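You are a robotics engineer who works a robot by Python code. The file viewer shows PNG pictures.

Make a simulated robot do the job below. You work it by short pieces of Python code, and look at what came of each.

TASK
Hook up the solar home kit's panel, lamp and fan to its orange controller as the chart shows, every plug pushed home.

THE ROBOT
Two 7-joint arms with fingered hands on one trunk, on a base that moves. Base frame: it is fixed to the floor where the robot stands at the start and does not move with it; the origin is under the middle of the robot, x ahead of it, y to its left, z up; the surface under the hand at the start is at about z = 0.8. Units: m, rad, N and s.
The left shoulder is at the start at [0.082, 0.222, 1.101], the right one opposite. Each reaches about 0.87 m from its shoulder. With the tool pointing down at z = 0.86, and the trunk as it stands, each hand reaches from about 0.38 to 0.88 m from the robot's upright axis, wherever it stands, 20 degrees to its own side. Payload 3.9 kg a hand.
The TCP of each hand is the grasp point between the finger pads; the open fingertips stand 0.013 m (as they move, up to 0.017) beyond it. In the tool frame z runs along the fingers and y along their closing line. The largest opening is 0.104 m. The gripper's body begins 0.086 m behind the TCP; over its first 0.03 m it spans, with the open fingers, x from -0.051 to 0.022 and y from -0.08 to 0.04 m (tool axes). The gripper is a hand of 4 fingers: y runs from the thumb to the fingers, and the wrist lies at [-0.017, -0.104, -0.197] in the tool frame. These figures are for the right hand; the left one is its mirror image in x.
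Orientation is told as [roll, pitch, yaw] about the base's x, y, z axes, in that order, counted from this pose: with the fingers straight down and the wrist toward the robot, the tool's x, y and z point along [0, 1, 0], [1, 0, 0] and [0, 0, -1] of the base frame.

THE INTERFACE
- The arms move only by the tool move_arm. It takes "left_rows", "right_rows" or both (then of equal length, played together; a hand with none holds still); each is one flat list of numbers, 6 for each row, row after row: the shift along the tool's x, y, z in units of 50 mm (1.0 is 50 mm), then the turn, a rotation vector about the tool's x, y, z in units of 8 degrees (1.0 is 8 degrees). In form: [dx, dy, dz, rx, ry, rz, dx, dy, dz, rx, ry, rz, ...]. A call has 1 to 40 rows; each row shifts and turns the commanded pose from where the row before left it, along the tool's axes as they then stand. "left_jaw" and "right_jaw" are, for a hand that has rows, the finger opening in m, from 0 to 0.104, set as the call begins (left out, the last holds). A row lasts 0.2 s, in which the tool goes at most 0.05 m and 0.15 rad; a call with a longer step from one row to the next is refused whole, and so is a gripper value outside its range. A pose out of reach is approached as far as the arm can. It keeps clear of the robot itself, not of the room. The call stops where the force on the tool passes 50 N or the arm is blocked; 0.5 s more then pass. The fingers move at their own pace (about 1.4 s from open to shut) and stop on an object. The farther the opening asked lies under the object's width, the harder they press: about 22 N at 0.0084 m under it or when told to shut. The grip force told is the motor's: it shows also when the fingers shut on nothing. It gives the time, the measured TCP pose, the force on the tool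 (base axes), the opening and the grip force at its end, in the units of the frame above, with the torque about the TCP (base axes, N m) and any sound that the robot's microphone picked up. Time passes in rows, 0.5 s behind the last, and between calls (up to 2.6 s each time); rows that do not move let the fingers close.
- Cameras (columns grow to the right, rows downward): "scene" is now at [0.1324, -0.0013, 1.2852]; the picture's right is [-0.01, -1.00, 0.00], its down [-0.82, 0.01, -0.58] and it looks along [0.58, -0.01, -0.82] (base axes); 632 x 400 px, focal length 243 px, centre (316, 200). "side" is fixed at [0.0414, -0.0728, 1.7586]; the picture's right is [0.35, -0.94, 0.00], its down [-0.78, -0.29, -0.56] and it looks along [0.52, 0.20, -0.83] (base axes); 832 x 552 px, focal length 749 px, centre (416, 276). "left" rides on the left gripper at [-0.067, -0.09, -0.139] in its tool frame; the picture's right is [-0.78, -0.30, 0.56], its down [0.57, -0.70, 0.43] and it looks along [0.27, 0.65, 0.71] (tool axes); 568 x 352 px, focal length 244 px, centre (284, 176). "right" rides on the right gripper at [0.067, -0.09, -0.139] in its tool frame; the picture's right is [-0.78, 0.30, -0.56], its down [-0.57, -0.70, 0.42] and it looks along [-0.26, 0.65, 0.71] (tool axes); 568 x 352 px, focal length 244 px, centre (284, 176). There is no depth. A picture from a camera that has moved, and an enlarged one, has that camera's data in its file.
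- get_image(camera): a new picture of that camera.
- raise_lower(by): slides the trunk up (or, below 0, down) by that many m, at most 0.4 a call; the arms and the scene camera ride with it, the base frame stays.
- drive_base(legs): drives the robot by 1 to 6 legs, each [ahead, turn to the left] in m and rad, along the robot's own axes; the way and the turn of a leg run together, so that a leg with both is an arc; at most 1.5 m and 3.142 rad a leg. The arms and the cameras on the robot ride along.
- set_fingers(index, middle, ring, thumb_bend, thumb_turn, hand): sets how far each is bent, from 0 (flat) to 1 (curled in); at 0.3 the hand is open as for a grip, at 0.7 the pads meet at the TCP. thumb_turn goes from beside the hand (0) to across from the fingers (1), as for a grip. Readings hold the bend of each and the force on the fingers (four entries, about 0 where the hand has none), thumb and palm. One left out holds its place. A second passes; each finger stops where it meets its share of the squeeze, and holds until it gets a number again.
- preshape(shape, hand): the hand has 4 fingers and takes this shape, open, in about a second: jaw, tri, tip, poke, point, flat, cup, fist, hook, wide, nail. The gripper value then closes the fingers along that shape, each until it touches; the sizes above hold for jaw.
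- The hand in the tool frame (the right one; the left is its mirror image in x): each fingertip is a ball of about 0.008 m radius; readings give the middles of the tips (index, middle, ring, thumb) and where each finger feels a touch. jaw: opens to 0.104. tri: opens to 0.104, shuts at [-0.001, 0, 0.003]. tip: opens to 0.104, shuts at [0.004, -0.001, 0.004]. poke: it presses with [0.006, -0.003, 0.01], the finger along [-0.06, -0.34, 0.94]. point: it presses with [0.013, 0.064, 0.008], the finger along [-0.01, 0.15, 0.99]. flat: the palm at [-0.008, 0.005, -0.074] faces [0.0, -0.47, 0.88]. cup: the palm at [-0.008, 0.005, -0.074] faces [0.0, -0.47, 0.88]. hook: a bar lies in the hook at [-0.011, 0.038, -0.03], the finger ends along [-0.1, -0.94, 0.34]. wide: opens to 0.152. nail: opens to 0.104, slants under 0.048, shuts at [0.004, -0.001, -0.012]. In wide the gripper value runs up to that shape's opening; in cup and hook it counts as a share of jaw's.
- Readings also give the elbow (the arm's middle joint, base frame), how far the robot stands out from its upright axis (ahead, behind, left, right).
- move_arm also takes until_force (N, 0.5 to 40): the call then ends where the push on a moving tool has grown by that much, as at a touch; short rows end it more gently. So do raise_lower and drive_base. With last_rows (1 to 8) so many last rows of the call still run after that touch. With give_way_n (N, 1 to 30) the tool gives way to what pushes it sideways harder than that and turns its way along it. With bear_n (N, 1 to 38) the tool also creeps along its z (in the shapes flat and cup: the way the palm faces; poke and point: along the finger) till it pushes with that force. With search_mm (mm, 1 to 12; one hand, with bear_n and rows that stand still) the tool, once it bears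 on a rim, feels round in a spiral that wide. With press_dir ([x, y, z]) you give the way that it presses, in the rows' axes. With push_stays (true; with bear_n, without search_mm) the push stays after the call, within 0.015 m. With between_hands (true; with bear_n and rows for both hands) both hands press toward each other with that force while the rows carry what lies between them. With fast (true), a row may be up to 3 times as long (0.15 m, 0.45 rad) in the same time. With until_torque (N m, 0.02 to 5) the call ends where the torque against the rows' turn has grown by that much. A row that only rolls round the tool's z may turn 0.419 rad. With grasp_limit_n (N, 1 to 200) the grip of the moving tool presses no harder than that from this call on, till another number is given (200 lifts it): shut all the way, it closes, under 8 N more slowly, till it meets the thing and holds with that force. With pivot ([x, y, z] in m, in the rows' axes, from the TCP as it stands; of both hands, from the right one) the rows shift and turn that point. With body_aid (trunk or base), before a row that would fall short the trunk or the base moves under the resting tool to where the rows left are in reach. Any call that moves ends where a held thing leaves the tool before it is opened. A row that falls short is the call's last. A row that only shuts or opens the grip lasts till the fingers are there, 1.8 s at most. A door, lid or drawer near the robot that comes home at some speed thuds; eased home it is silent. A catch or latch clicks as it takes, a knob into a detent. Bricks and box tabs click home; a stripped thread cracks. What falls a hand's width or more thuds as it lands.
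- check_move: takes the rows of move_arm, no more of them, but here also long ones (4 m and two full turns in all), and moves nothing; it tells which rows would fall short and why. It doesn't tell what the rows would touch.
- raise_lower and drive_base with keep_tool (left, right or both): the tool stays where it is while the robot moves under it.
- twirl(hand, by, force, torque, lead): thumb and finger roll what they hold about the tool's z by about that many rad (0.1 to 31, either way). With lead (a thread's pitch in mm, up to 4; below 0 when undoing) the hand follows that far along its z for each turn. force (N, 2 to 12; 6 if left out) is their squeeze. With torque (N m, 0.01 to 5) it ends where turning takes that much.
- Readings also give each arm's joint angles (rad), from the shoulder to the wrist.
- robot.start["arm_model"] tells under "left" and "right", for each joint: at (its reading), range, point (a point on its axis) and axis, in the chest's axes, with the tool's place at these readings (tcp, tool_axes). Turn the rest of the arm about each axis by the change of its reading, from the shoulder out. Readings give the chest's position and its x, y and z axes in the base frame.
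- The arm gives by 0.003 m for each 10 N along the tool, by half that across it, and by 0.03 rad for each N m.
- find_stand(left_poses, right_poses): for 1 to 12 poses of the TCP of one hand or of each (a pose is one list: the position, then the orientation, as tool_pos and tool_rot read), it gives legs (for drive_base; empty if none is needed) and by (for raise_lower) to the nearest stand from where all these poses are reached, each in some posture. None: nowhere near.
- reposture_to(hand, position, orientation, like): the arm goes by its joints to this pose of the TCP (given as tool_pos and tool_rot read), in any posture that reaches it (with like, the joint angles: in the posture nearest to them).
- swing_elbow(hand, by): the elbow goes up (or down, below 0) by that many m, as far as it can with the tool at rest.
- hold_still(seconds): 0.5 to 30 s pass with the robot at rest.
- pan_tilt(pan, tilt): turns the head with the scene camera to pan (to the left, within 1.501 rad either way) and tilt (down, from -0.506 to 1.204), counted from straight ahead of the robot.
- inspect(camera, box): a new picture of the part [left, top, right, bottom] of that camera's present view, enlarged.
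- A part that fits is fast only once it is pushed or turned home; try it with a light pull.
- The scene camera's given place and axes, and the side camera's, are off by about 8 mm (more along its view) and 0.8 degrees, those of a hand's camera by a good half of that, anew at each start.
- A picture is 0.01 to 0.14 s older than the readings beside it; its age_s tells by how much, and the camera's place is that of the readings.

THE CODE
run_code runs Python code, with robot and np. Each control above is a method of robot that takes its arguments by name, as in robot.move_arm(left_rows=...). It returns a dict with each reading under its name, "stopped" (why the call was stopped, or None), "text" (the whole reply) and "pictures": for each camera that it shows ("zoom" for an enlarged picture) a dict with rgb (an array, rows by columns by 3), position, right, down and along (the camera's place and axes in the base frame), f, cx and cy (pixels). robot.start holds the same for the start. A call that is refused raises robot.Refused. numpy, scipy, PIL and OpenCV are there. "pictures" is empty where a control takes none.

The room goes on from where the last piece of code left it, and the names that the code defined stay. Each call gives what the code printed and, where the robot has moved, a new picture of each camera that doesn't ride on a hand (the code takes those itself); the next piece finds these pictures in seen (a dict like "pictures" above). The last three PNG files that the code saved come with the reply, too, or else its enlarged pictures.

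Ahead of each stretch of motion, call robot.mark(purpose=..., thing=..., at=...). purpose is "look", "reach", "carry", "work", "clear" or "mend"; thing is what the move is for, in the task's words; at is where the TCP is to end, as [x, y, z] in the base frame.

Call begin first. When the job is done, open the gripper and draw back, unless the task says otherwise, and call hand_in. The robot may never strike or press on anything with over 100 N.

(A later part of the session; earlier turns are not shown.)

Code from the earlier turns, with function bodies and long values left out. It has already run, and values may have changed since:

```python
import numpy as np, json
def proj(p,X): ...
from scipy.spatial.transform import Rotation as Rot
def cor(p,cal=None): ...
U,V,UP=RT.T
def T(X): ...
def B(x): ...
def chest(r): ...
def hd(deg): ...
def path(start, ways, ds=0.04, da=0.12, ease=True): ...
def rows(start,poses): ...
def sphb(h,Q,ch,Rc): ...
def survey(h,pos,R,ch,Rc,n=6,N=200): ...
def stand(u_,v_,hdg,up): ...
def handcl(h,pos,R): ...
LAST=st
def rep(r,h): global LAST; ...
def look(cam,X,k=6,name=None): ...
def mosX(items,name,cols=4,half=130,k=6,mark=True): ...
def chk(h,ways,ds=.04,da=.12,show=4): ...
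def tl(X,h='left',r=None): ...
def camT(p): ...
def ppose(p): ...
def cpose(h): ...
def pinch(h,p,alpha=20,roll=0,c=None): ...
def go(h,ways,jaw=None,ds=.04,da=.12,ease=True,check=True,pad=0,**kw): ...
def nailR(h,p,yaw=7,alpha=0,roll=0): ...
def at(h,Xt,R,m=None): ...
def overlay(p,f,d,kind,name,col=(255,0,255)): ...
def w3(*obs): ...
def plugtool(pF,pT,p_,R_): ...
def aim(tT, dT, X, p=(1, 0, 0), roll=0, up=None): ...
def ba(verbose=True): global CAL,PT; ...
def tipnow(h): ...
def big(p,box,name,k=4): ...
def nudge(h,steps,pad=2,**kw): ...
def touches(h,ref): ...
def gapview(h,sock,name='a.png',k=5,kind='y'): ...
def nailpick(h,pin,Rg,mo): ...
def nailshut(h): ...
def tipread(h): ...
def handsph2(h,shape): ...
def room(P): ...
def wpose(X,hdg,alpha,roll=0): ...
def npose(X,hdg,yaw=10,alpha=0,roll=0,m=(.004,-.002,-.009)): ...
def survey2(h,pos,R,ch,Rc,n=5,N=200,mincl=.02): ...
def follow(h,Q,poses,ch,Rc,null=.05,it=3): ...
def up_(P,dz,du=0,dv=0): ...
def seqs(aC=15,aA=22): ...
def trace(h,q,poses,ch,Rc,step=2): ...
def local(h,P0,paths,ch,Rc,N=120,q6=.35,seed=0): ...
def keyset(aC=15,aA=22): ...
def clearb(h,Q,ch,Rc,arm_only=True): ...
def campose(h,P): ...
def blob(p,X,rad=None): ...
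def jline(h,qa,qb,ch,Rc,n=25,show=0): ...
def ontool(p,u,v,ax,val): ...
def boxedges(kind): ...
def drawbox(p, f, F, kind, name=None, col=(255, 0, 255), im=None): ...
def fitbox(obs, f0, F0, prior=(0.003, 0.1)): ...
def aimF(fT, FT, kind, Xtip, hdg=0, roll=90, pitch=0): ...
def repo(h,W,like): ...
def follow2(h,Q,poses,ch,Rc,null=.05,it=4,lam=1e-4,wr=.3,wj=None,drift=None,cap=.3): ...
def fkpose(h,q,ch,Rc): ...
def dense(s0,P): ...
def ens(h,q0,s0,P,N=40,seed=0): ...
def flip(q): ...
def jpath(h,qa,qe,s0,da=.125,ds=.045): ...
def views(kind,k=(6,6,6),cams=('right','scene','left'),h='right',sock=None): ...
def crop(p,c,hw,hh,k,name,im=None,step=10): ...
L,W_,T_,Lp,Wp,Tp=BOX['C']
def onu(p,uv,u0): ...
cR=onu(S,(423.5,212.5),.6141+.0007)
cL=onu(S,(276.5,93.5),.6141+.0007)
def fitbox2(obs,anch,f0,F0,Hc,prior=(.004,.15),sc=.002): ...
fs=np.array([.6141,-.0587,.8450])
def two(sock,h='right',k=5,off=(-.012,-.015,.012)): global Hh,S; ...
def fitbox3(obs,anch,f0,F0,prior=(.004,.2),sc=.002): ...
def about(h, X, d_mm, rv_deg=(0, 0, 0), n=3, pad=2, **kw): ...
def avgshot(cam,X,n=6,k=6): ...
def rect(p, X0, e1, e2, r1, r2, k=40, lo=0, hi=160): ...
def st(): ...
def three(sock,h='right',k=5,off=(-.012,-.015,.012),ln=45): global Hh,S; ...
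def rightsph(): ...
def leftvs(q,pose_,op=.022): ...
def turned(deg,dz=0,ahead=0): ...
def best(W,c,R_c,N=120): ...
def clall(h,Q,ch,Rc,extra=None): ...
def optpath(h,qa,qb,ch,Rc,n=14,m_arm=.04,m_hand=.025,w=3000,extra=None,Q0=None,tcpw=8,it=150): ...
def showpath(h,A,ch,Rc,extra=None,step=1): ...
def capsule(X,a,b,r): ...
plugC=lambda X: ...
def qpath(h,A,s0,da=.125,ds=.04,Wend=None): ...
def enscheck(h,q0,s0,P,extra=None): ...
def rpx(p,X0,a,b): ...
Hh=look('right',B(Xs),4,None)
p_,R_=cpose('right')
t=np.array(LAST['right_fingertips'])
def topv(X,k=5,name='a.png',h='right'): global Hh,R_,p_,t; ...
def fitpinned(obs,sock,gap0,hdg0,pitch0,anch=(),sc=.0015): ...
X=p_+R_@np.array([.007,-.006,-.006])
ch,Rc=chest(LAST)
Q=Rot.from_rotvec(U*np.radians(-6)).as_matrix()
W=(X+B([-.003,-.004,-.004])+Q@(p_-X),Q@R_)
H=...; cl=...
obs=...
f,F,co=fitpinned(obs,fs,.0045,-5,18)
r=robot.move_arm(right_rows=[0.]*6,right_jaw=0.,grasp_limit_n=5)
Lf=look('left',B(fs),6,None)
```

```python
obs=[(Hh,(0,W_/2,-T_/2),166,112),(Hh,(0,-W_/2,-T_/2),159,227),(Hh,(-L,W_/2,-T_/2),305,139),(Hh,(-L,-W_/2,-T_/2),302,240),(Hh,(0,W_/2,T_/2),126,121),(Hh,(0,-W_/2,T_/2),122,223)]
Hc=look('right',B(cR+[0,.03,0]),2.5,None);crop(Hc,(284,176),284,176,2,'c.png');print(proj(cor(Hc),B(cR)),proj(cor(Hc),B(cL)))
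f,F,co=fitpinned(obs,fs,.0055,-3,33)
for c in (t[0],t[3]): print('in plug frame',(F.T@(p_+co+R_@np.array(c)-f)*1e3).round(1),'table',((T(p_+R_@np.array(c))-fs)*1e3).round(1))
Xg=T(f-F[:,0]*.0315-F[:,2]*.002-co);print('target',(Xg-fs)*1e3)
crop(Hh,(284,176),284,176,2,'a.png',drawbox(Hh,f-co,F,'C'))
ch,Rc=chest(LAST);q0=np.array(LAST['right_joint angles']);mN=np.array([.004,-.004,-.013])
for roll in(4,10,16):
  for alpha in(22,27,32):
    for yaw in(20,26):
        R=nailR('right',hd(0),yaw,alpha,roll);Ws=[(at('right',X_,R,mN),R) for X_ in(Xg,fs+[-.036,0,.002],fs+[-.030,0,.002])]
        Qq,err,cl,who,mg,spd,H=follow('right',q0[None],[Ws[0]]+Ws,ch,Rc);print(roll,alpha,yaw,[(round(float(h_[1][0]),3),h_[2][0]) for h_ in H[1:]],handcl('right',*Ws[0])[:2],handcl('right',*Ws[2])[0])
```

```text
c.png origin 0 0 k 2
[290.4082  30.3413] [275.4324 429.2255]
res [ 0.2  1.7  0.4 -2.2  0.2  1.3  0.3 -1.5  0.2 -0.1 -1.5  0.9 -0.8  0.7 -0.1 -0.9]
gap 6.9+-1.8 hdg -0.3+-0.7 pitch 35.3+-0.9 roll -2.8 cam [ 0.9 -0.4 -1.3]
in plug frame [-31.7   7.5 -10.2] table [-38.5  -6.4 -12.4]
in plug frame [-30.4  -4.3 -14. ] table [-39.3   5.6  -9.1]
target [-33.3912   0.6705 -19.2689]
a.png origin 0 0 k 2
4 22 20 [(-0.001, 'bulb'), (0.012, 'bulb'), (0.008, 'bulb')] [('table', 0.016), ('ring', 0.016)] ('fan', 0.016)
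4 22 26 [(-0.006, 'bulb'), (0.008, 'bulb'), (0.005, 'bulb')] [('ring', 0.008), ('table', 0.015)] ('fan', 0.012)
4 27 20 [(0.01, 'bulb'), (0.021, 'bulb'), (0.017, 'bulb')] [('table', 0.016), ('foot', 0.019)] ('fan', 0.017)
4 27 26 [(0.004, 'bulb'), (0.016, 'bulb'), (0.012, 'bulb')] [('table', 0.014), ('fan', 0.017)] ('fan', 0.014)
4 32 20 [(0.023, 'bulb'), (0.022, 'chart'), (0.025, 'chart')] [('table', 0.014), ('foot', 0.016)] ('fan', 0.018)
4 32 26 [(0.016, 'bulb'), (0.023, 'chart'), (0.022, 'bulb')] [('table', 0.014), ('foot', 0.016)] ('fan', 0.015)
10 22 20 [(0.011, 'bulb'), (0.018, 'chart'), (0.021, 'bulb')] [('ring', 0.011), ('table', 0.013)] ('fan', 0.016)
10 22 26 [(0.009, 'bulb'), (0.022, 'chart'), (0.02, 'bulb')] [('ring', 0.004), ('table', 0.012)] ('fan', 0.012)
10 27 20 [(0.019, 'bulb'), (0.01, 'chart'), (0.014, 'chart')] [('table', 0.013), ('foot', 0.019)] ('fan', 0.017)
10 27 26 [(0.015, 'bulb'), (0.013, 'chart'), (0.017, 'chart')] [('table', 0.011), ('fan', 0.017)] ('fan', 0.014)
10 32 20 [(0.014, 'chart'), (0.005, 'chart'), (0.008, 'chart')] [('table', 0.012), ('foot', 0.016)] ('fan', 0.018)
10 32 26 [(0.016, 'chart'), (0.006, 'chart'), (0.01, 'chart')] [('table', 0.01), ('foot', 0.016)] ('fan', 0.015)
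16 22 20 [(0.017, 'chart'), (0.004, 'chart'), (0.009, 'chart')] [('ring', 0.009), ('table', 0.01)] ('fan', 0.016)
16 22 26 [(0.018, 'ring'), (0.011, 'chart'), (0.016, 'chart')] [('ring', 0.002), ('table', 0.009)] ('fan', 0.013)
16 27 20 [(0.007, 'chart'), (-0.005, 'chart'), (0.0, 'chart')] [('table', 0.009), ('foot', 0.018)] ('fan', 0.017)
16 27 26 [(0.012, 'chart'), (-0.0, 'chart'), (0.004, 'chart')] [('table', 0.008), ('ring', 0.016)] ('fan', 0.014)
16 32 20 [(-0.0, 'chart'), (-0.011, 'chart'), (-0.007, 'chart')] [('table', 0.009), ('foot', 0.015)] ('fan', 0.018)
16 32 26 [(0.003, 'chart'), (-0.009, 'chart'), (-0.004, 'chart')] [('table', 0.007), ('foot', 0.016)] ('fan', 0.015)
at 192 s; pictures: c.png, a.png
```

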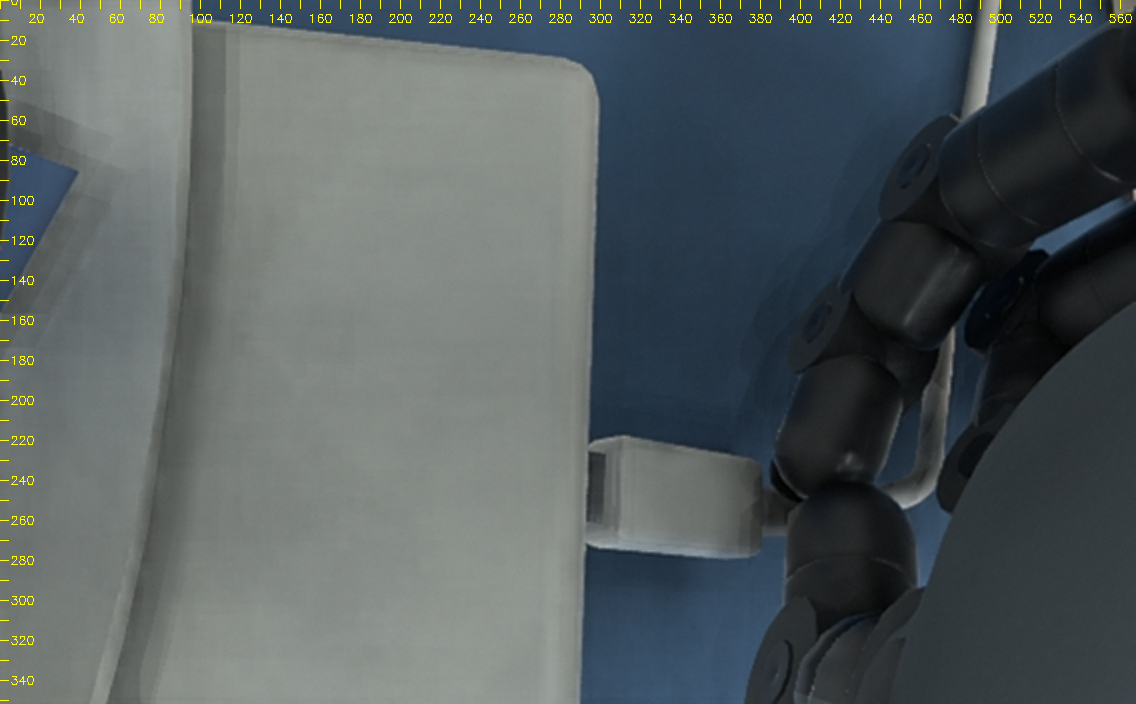

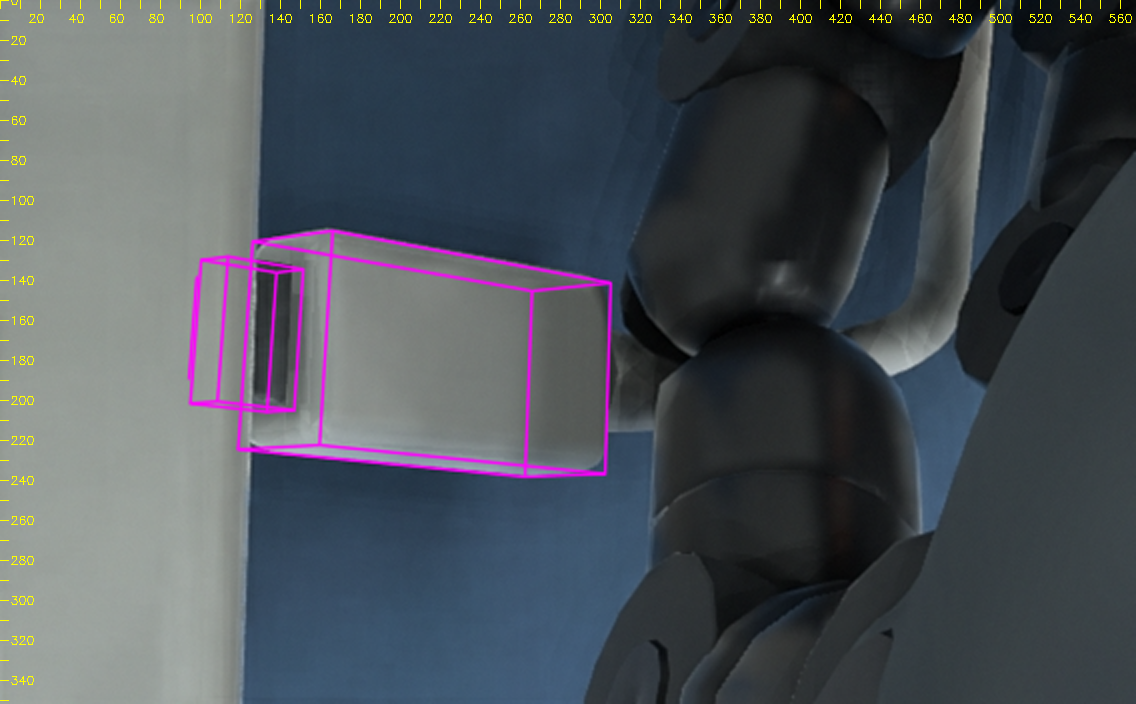

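```python
R1=nailR('right',hd(0),22,29,6);Xn=T(p_+R_@mN);print((Xn-fs)*1e3)
W=(at('right',Xn+[.002,.001,.001],R1,mN),R1)
r=go('right',[W],jaw=.018,ds=.01,da=.06,ease=False,pad=1)
topv(fs+[-.025,0,-.01])
Lf=look('left',B(fs),6,None);crop(Lf,(470,230),98,80,5,'b.png');
```

```text
[-37.9442   1.2861 -10.8465]
sim q [ 0.45  1.22 -1.3   1.83 -2.3   1.42  0.77] worst (0.013, 'bulb', 18, 0) rows 4
t 193.7 stop: None | T [ 0.5813 -0.0575  0.8207] rot [0.439, 0.28, -1.643] F [-0.1  0.   0. ] M [-0.02, 0.03, 0.01] open 0.0164 grip 0.1
  q [0.368, 1.21, -1.199, 1.826, -2.337, 1.452, 0.735] elb [ 0.579 -0.223  1.238] chest z 1.3479 clear (0.019, 'bulb', 18)
  tips [[0.0088, 0.0161, -0.0124], [-0.0112, -0.0047, -0.0463], [-0.03, -0.0073, -0.0538], [0.0006, -0.0176, -0.0126]] ff [0.0, 0.1, 0.0, 0.0, 0.1, 0.0] bend [0.73, 0.93, 0.95, 0.5, 1.0]
   ["right joints allow a turn about the tool's z of: [3.316, -1.92]"]
  cpose [ 0.5802 -0.0564  0.8208] off mm [ 0.3  0.7 -0.3] deg [-0.04 -0.03 -0.24]
a.png origin 0 0 k 2
index [-38.1 -17.1 -14.3] thumb [-33.7  16.8  -8.1]
mean F None []
b.png origin 372 150 k 5
at 194 s; pictures: scene, side, a.png, b.png
```

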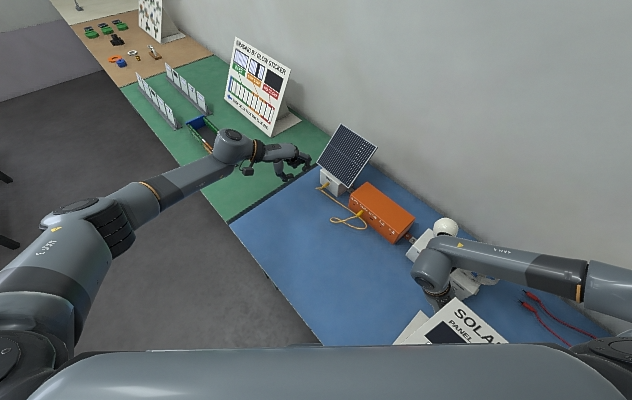

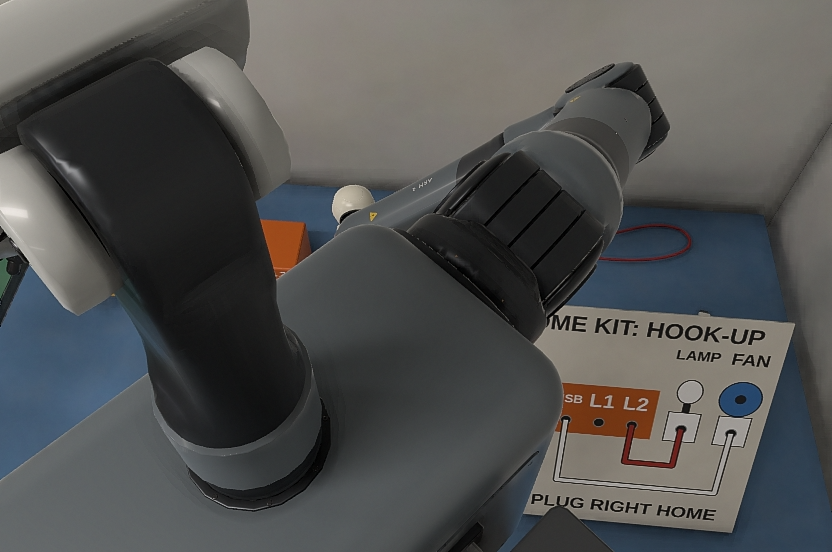

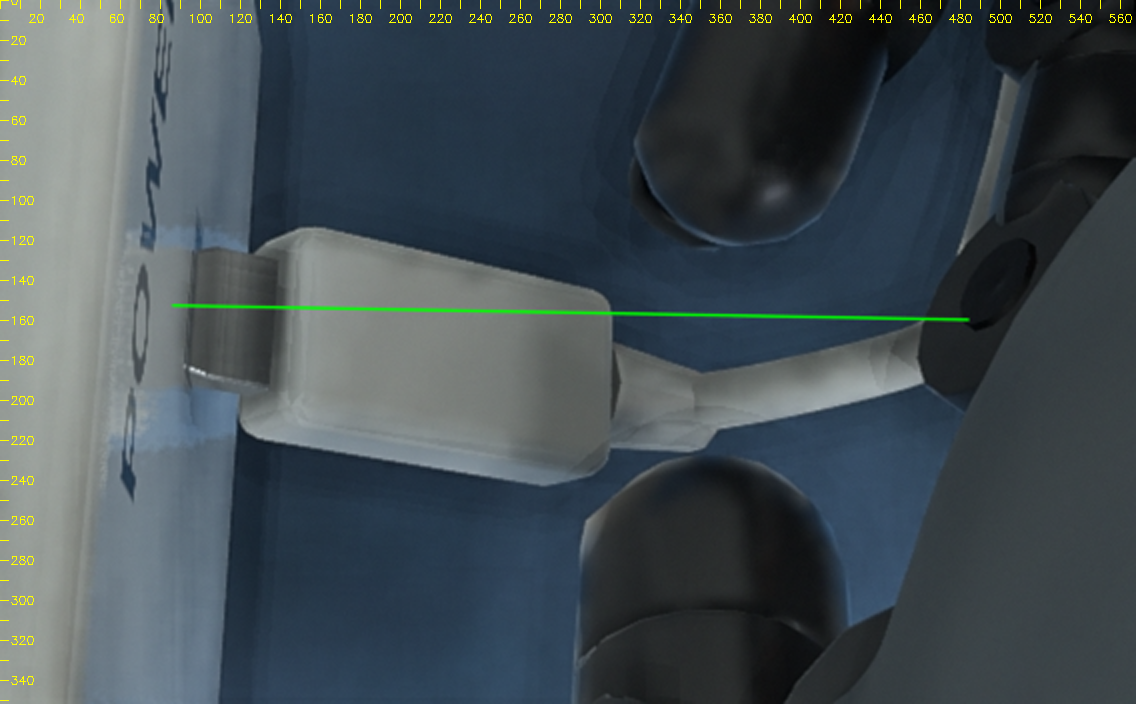

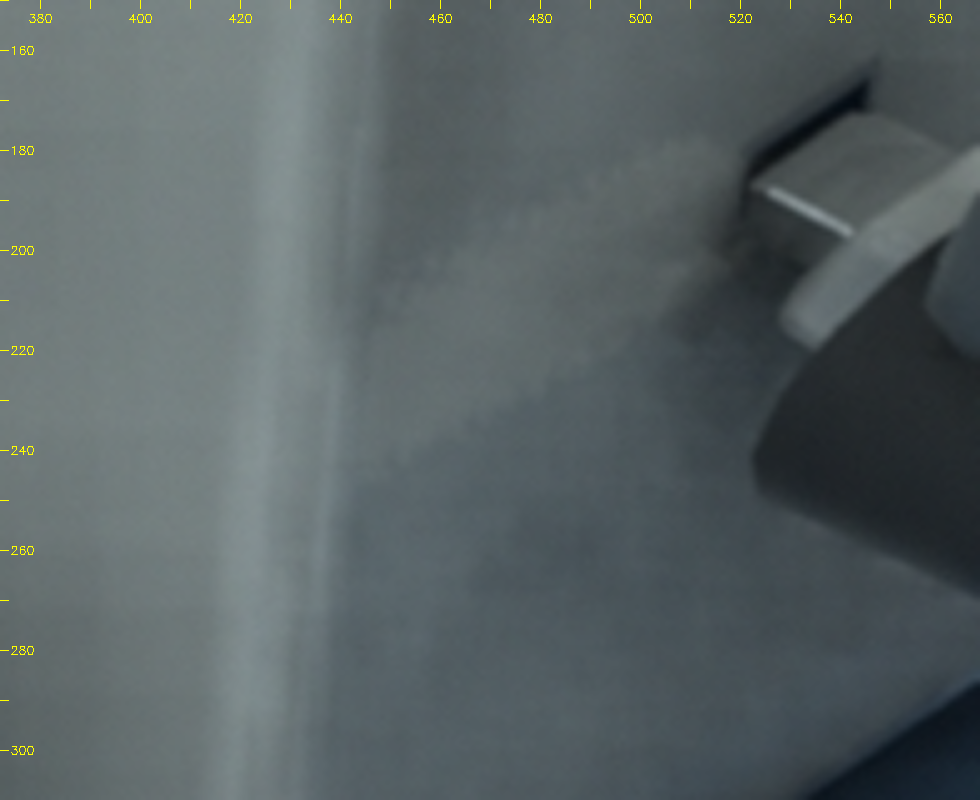

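```python
obs=[(Hh,(0,W_/2,-T_/2),153,111),(Hh,(0,-W_/2,-T_/2),143,217),(Hh,(-L,W_/2,-T_/2),307,147),(Hh,(-L,-W_/2,-T_/2),304,241),(Hh,(0,W_/2,T_/2),127,124),(Hh,(0,-W_/2,T_/2),118,217),(Hh,(-L,-W_/2,T_/2),273,245)]
f,F,co=fitpinned(obs,fs,.0055,-5,35,anch=[(Hh,B(fs),96,154)],sc=.002)
tips_closed=np.array([[.0075,.0075,-.0122],[.0006,-.0145,-.013]])
for c in tips_closed: print('closed tip in plug frame',(F.T@(p_+co+R_@np.array(c)-f)*1e3).round(1))
d=f+F@np.array([-.0315,0,-.001])-(p_+co+R_@tips_closed.mean(0));print('move',T(d)*1e3)
for c in list(tips_closed)+[t[0],t[3]]: print('after',(F.T@(p_+d+co+R_@np.array(c)-f)*1e3).round(1))
print(handcl('right',p_+d,R_))
crop(Hh,(284,176),284,176,2,'a.png',drawbox(Hh,f-co,F,'C'));
```

```text
res [ 0.6  1.2  0.8 -2.4  1.   0.8  0.2 -0.6 -0.8 -0.6 -1.4  0.8 -0.2 -0.2 -0.4  1.4 -1.1  0.6 -0.1  0.4]
gap 5.7+-0.4 hdg -0.6+-0.6 pitch 34.2+-0.9 roll -3.6 cam [ 1.1 -0.5  0.8]
closed tip in plug frame [-29.9  10.2  -9.3]
closed tip in plug frame [-26.7 -12.3 -13.4]
move [  3.1124  -1.7147 -10.3336]
after [-33.1  11.2   1.1]
after [-29.9 -11.2  -3.1]
after [-35.5  19.5   1.9]
after [-28.7 -14.1  -3. ]
[('table', 0.013), ('foot', 0.018), ('fan', 0.018)]
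a.png origin 0 0 k 2
at 194 s; pictures: a.png
```

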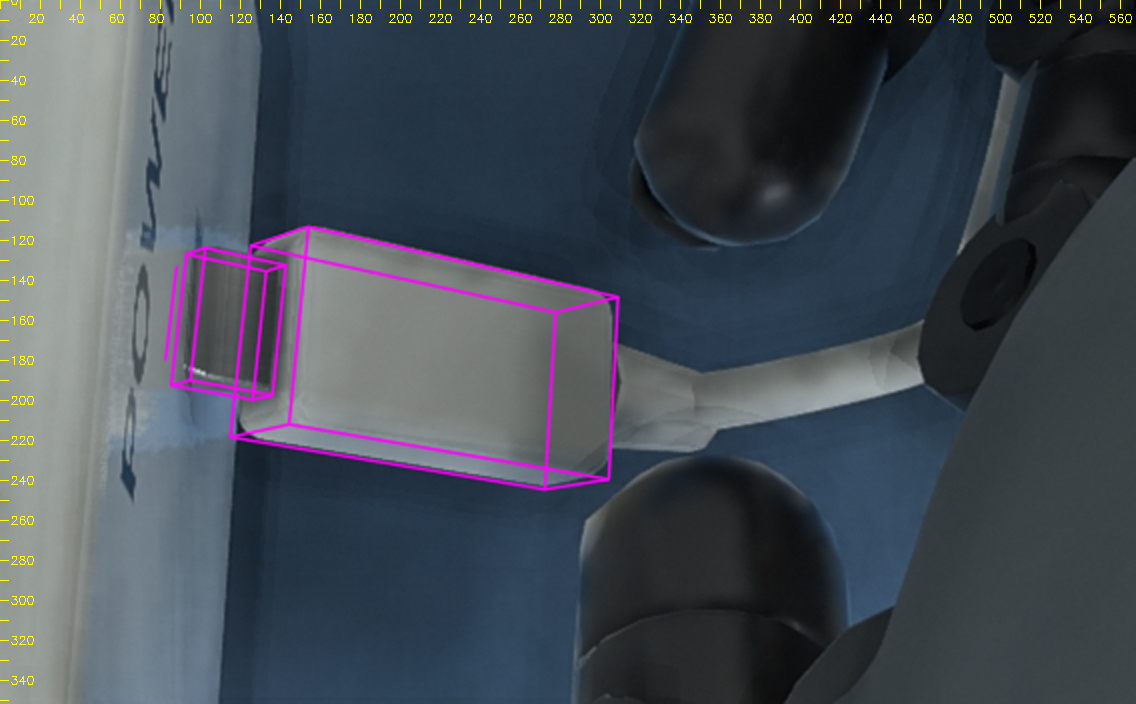

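```python
r=nudge('right',[(.5,0,-2.5),(1.3,-.3,-5.5),(2.2,-.6,-8.5),(3,-.7,-10.8)],pad=1)
topv(fs+[-.025,0,-.012])
Lf=look('left',B(fs),6,None);crop(Lf,(470,230),98,80,5,'b.png');
```

```text
t 194.9 stop: None | T [ 0.5833 -0.0579  0.8081] rot [0.439, 0.28, -1.643] F [ 0.2 -0.3 -0.4] M [-0.02, 0.01, -0.02] open 0.0164 grip 0.1
  q [0.363, 1.183, -1.206, 1.782, -2.351, 1.431, 0.724] elb [ 0.575 -0.218  1.234] chest z 1.3479 clear (0.01, 'table', 46)
  tips [[0.0088, 0.0161, -0.0124], [-0.0112, -0.0047, -0.0463], [-0.03, -0.0073, -0.0538], [0.0006, -0.0176, -0.0126]] ff [0.1, 0.0, 0.0, 0.0, 0.0, 0.0] bend [0.73, 0.93, 0.95, 0.5, 1.0]
   ["right joints allow a turn about the tool's z of: [3.316, -1.92]"]
  moved mm [  1.5  -0.6 -12.1]
a.png origin 0 0 k 2
index [-36.6 -17.7 -26.4] thumb [-32.1  16.1 -20.3]
mean F None []
b.png origin 372 150 k 5
at 195 s; pictures: scene, side, a.png, b.png
```

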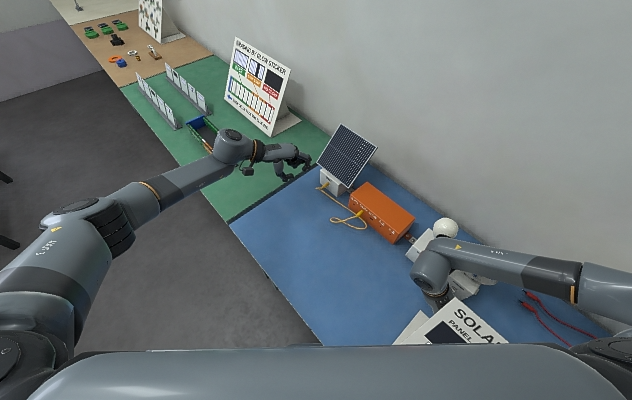

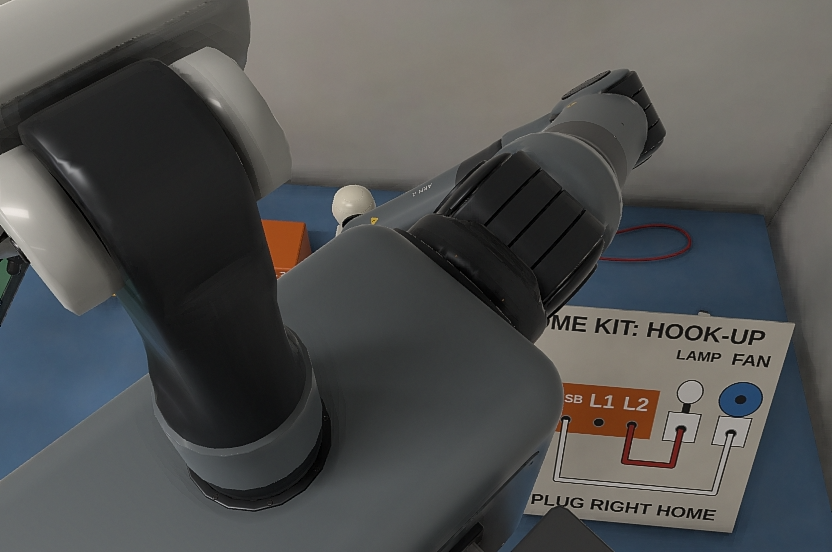

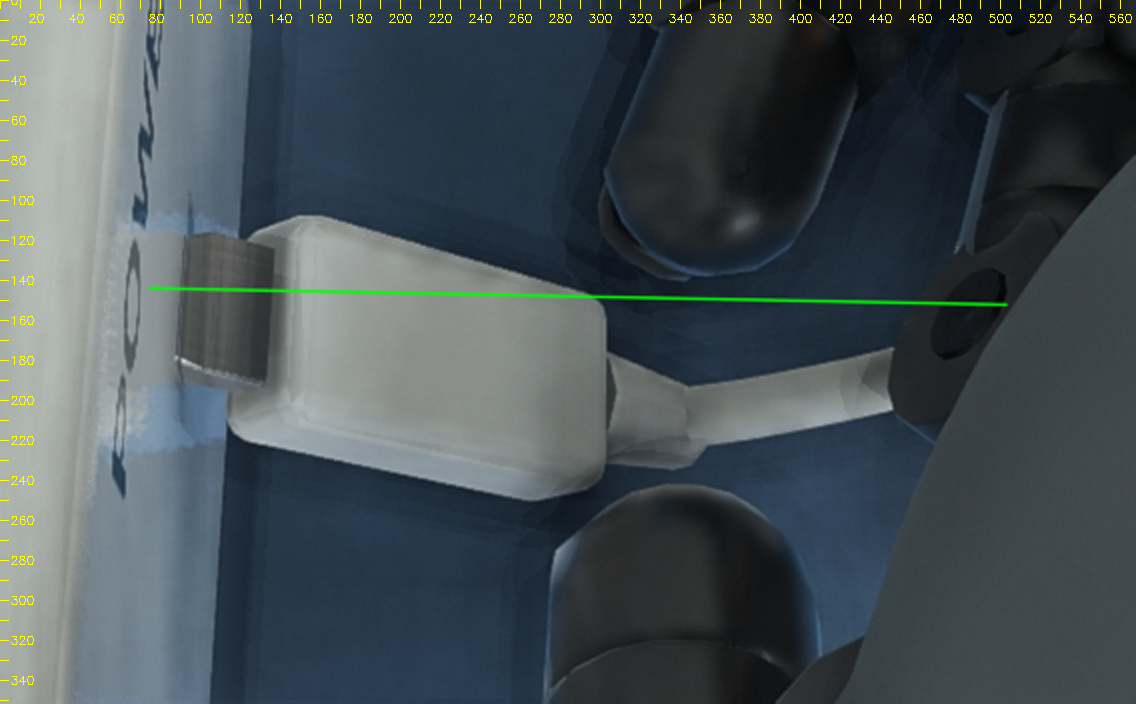

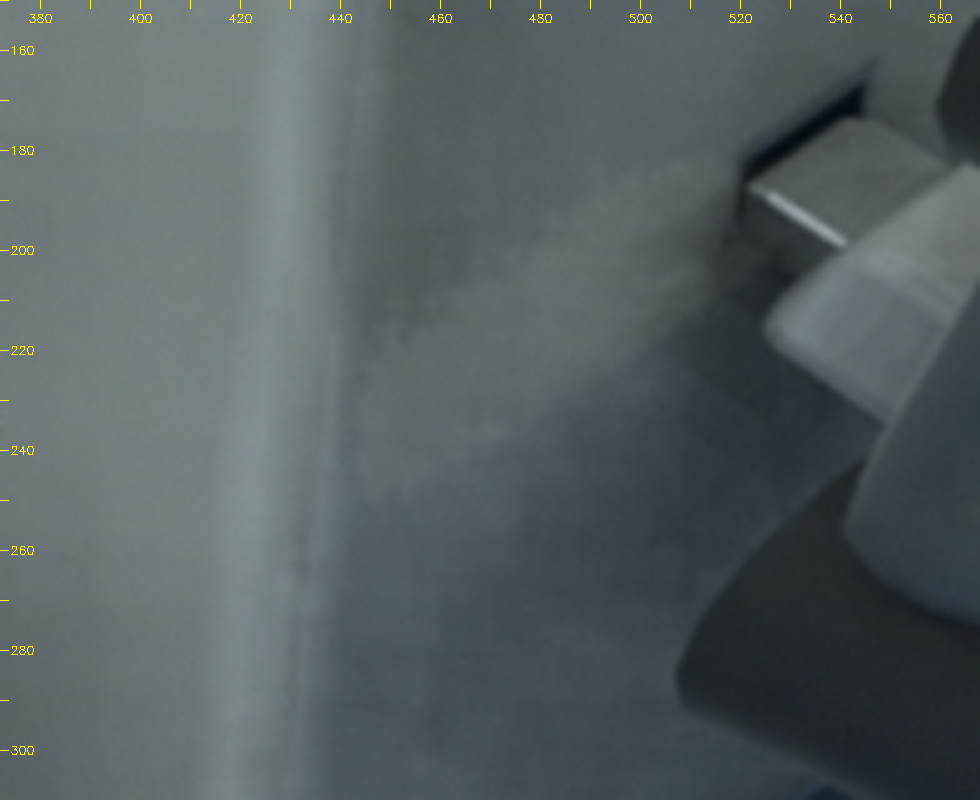

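```python
obs=[(Hh,(0,W_/2,-T_/2),153,104),(Hh,(0,-W_/2,-T_/2),143,214),(Hh,(-L,W_/2,-T_/2),304,149),(Hh,(-L,-W_/2,-T_/2),301,245),(Hh,(0,W_/2,T_/2),123,118),(Hh,(0,-W_/2,T_/2),113,217),(Hh,(-L,-W_/2,T_/2),266,253)]
f,F,co=fitpinned(obs,fs,.0055,-3,39,anch=[(Hh,B(fs),91,148)],sc=.002)
for c in tips_closed: print('closed tip in plug frame',(F.T@(p_+co+R_@np.array(c)-f)*1e3).round(1))
d=f+F@np.array([-.0315,0,-.001])-(p_+co+R_@tips_closed.mean(0));print('move',T(d)*1e3)
print(handcl('right',p_+d,R_))
crop(Hh,(284,176),284,176,2,'a.png',drawbox(Hh,f-co,F,'C'));
```

```text
res [ 1.1  1.1  1.3 -2.1  1.1  0.8  0.7  0.1 -1.6 -0.3 -1.8  0.5 -0.5 -0.8 -0.6  1.1 -0.5  0.8  0.1  1.1]
gap 6.1+-0.4 hdg -1.2+-0.6 pitch 39.0+-0.8 roll -1.8 cam [ 1.6 -0.2  2.3]
closed tip in plug frame [-33.5  10.4  -2.9]
closed tip in plug frame [-30.4 -12.2  -6.2]
move [ 2.5639 -1.0908 -2.4482]
[('table', 0.009), ('foot', 0.015), ('fan', 0.017)]
a.png origin 0 0 k 2
at 195 s; pictures: a.png
```

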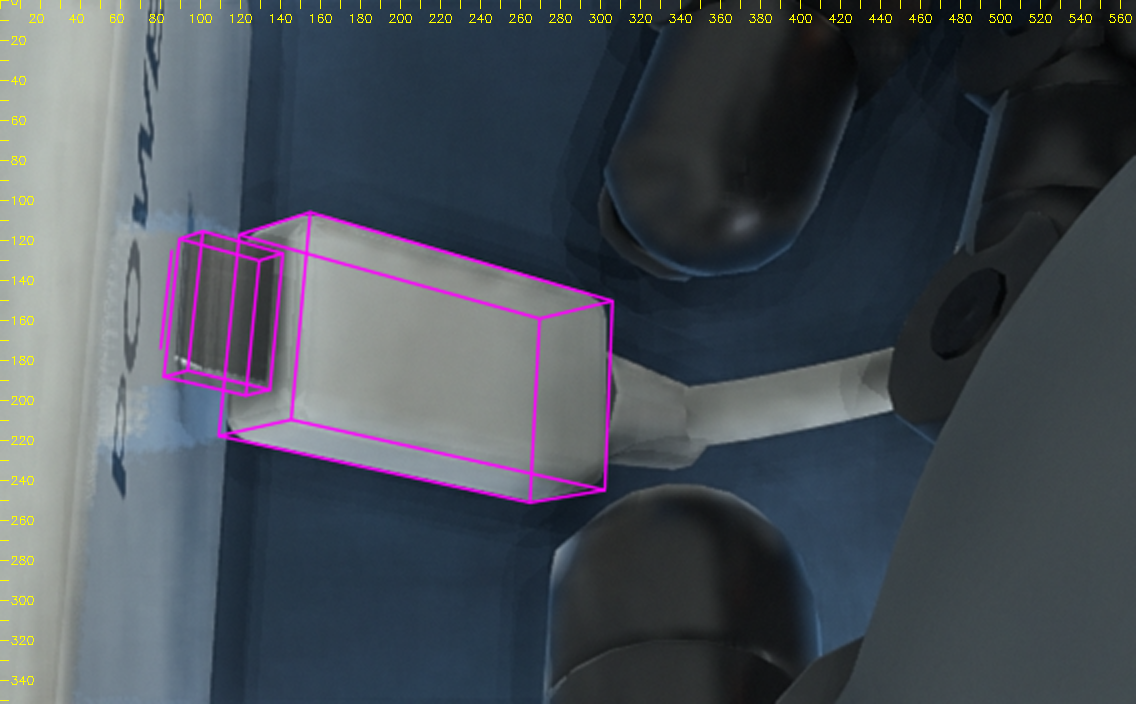

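```python
r=nudge('right',[(1.1,-.2,-1.2),(2.2,-.4,-2.4)],pad=1)
r=robot.move_arm(right_rows=[0.]*6,right_jaw=0.,grasp_limit_n=5);rep(r,'right')
topv(fs+[-.025,0,-.012])
Lf=look('left',B(fs),6,None);crop(Lf,(470,230),98,80,5,'b.png');
```

```text
t 195.6 stop: None | T [ 0.5864 -0.0589  0.8061] rot [0.439, 0.28, -1.643] F [-0.1 -0.6  0. ] M [-0.03, 0.01, -0.02] open 0.0164 grip 0.0
  q [0.363, 1.182, -1.206, 1.772, -2.349, 1.426, 0.719] elb [ 0.574 -0.222  1.231] chest z 1.3479 clear (0.009, 'table', 46)
  tips [[0.0088, 0.0161, -0.0124], [-0.0112, -0.0047, -0.0463], [-0.03, -0.0073, -0.0538], [0.0006, -0.0176, -0.0126]] ff [0.0, 0.1, 0.1, 0.0, 0.0, 0.0] bend [0.73, 0.93, 0.95, 0.5, 1.0]
   ["right joints allow a turn about the tool's z of: [3.316, -1.92]"]
  moved mm [ 3.9 -0.6 -1.6]
t 196.8 stop: None | T [ 0.5863 -0.0588  0.8062] rot [0.439, 0.28, -1.643] F [-0.2 -0.3  0. ] M [-0.02, 0.02, 0.02] open 0.0021 grip 0.0
  q [0.363, 1.182, -1.206, 1.772, -2.351, 1.426, 0.719] elb [ 0.574 -0.222  1.231] chest z 1.3479 clear (0.009, 'table', 46)
  tips [[0.0084, 0.0114, -0.0118], [-0.0112, -0.0047, -0.0463], [-0.03, -0.0073, -0.0538], [-0.0001, -0.0084, -0.0131]] ff [0.3, 0.1, 0.1, 0.0, 0.7, 0.1] bend [0.74, 0.93, 0.95, 0.56, 1.0]
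   ["right joints allow a turn about the tool's z of: [3.316, -1.92]"]
a.png origin 0 0 k 2
index [-31.2 -13.7 -27.2] thumb [-32.2   7.6 -24.1]
mean F [-0.17  0.25 -0.03] ['right_touch: [[0.0057, 0.0032, -0.0094], -, -, [0.0063, -0.0059, -0.012]]']
b.png origin 372 150 k 5
at 197 s; pictures: scene, side, a.png, b.png
```

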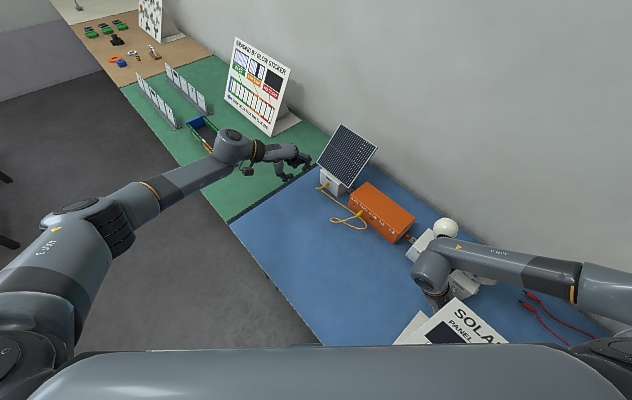

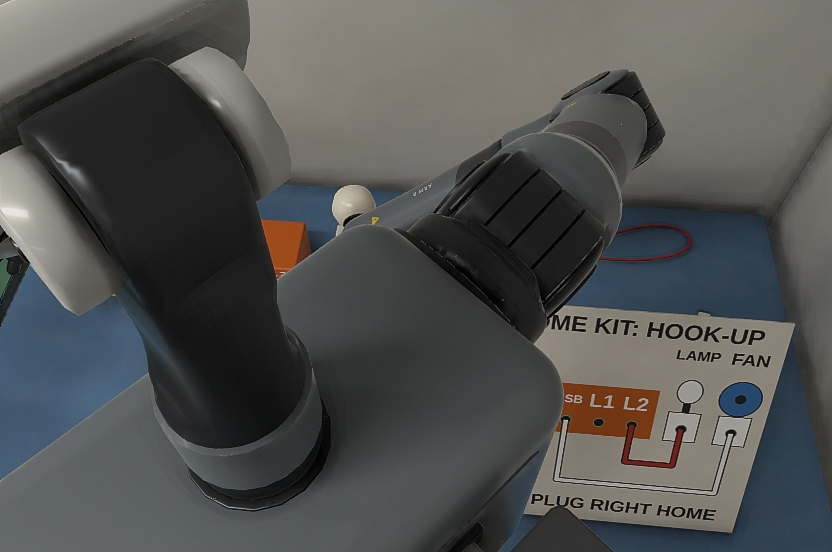

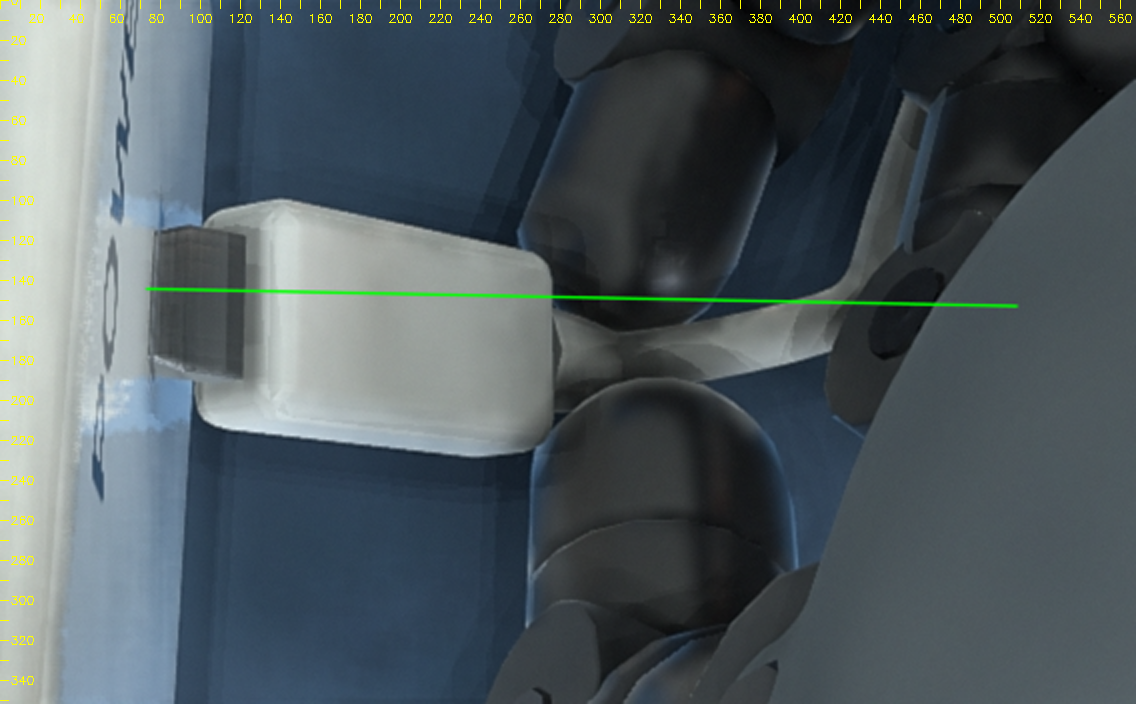

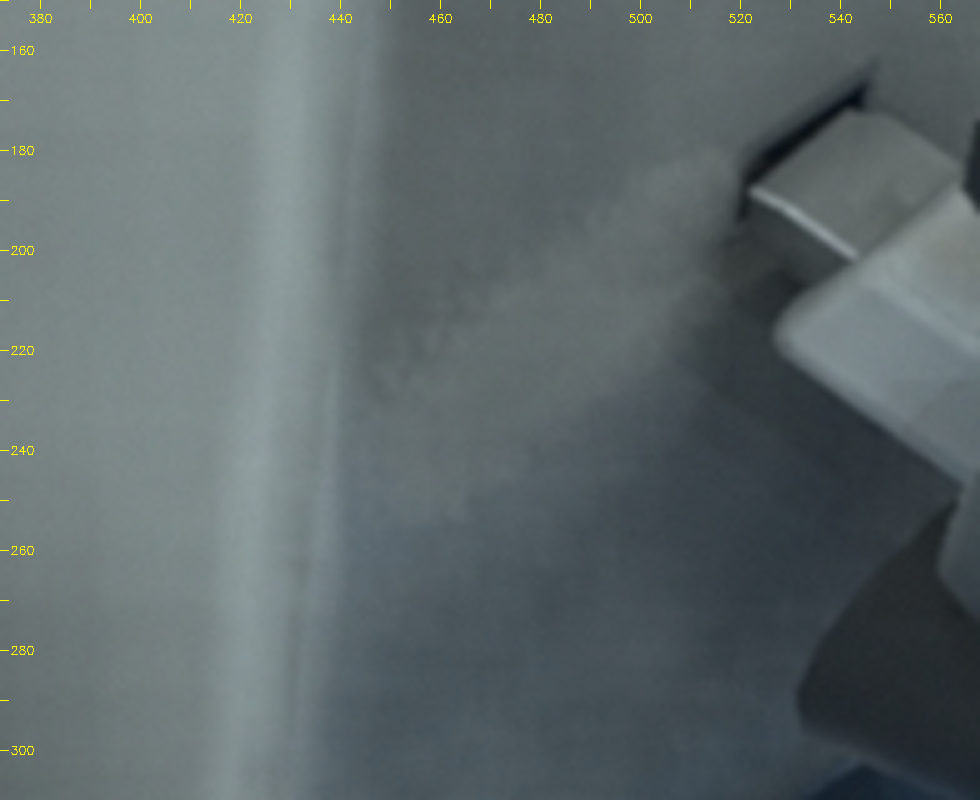

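```python
r=robot.move_arm(right_rows=[0.]*6*4,right_jaw=0.,grasp_limit_n=6);rep(r,'right')
topv(fs+[-.025,0,-.012])
Lf=look('left',B(fs),6,None);crop(Lf,(470,230),98,80,5,'b.png');
```

```text
t 197.8 stop: None | T [ 0.5861 -0.0589  0.8061] rot [0.439, 0.28, -1.643] F [-0.5  0.1 -0.3] M [0.02, 0.01, -0.01] open 0.0 grip 2.8
  q [0.363, 1.182, -1.206, 1.772, -2.351, 1.426, 0.719] elb [ 0.577 -0.221  1.231] chest z 1.3479 clear (0.009, 'table', 46)
  tips [[0.0084, 0.0092, -0.0125], [-0.0113, -0.0038, -0.0508], [-0.0301, -0.0059, -0.0592], [0.0002, -0.0054, -0.0131]] ff [2.6, 0.1, 0.0, 0.1, 2.3, 0.0] bend [0.75, 0.96, 0.99, 0.57, 1.0]
   ["right joints allow a turn about the tool's z of: [3.316, -1.92]"]
a.png origin 0 0 k 2
index [-31.  -12.  -26.1] thumb [-33.1   4.6 -24.9]
mean F [-0.17 -0.08  0.16] ['right_touch: [[0.0057, 0.0045, -0.0096], -, -, [0.0048, -0.0022, -0.0099]]']
b.png origin 372 150 k 5
at 198 s; pictures: scene, side, a.png, b.png
```

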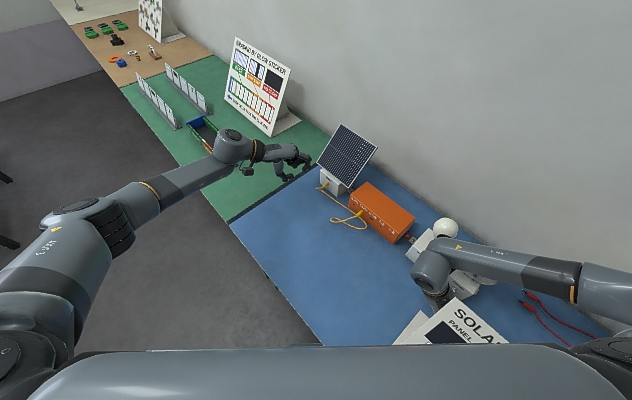

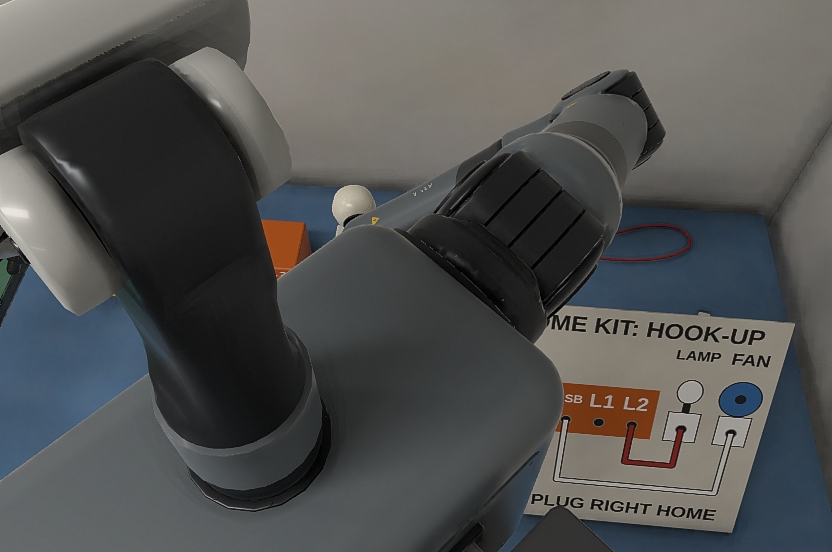

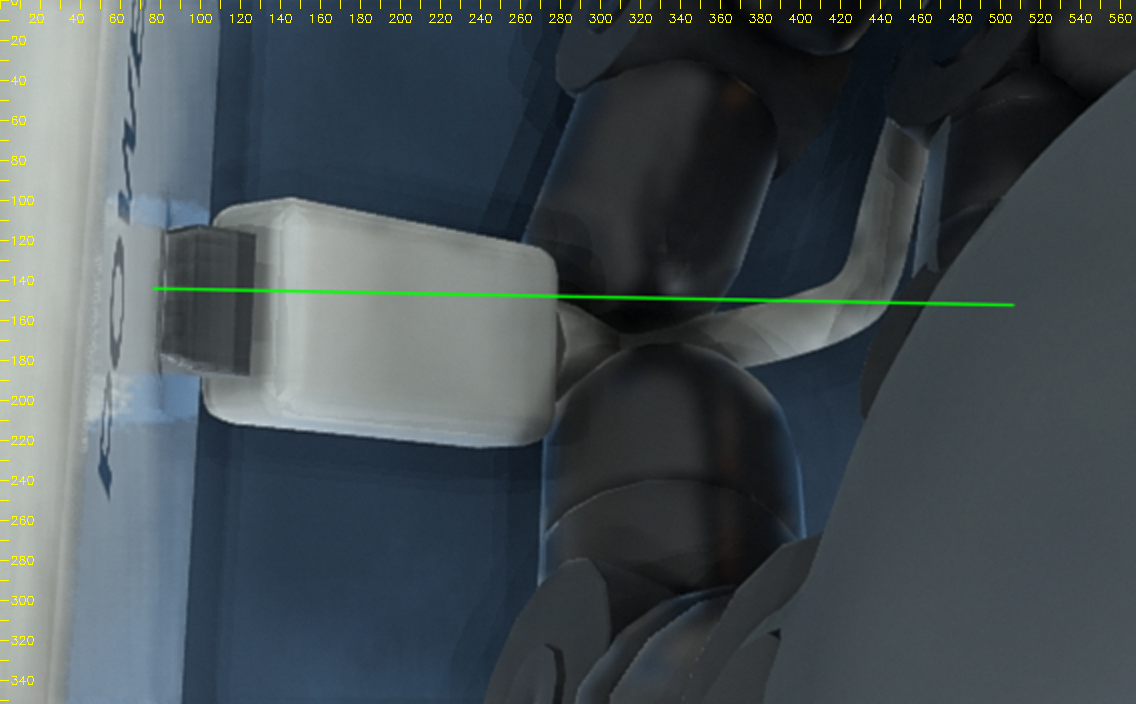

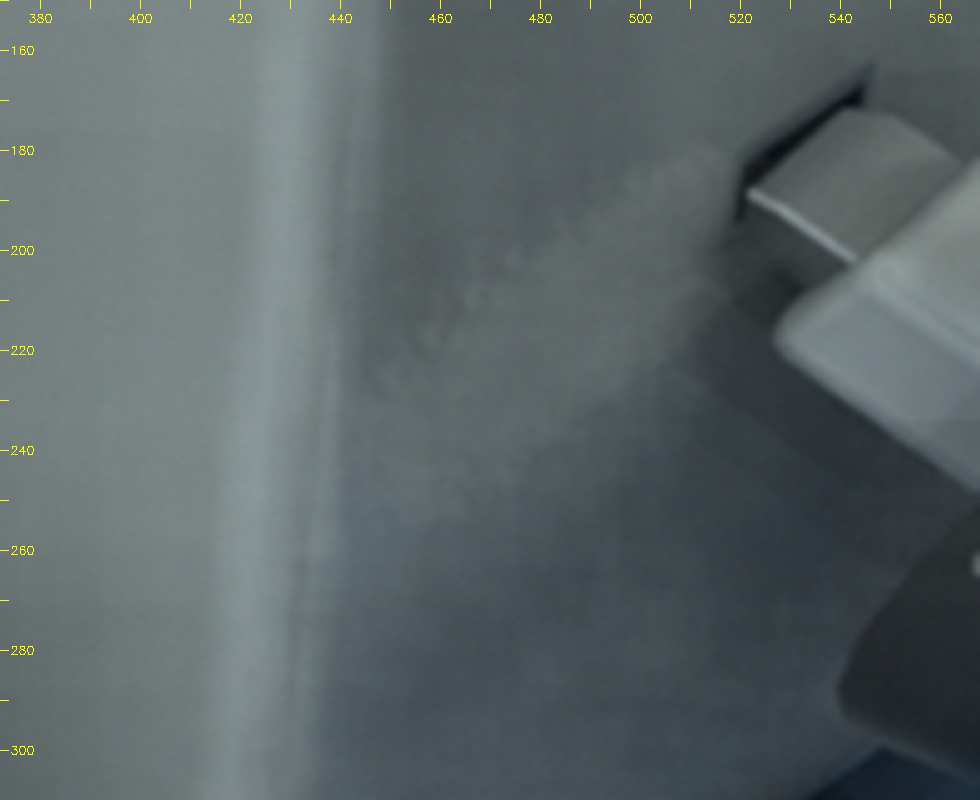

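```python
obs=[(Hh,(0,W_/2,-T_/2),145,96),(Hh,(0,-W_/2,-T_/2),139,208),(Hh,(-L,W_/2,-T_/2),279,124),(Hh,(-L,-W_/2,-T_/2),278,219),(Hh,(0,W_/2,T_/2),105,105),(Hh,(0,-W_/2,T_/2),100,209)]
f,F,co=fitpinned(obs,fs,.006,0,42,anch=[(Hh,B(fs),82,147)],sc=.002)
mC=np.array([.0052,.0012,-.0098]);Xc=p_+co+R_@mC
print('contact in plug frame',(F.T@(Xc-f)*1e3).round(1),'rel mouth',(T(Xc)-fs)*1e3,np.linalg.norm(T(Xc)-fs))
crop(Hh,(284,176),284,176,2,'a.png',drawbox(Hh,f-co,F,'C'));
```

```text
res [-0.2  0.8  1.2 -1.7  0.1  0.5  0.7  0.5 -1.1 -0.  -0.6 -0.1 -0.1  0.1 -3.3  0.3 -0.   0.4]
gap 6.3+-0.5 hdg 8.6+-0.8 pitch 45.0+-0.8 roll -11.3 cam [ 0.6 -0.2  0.8]
contact in plug frame [-33.4  -0.6  -1.9] rel mouth [-29.0672  -3.3944 -26.8146] 0.03969194627408766
a.png origin 0 0 k 2
at 198 s; pictures: a.png
```

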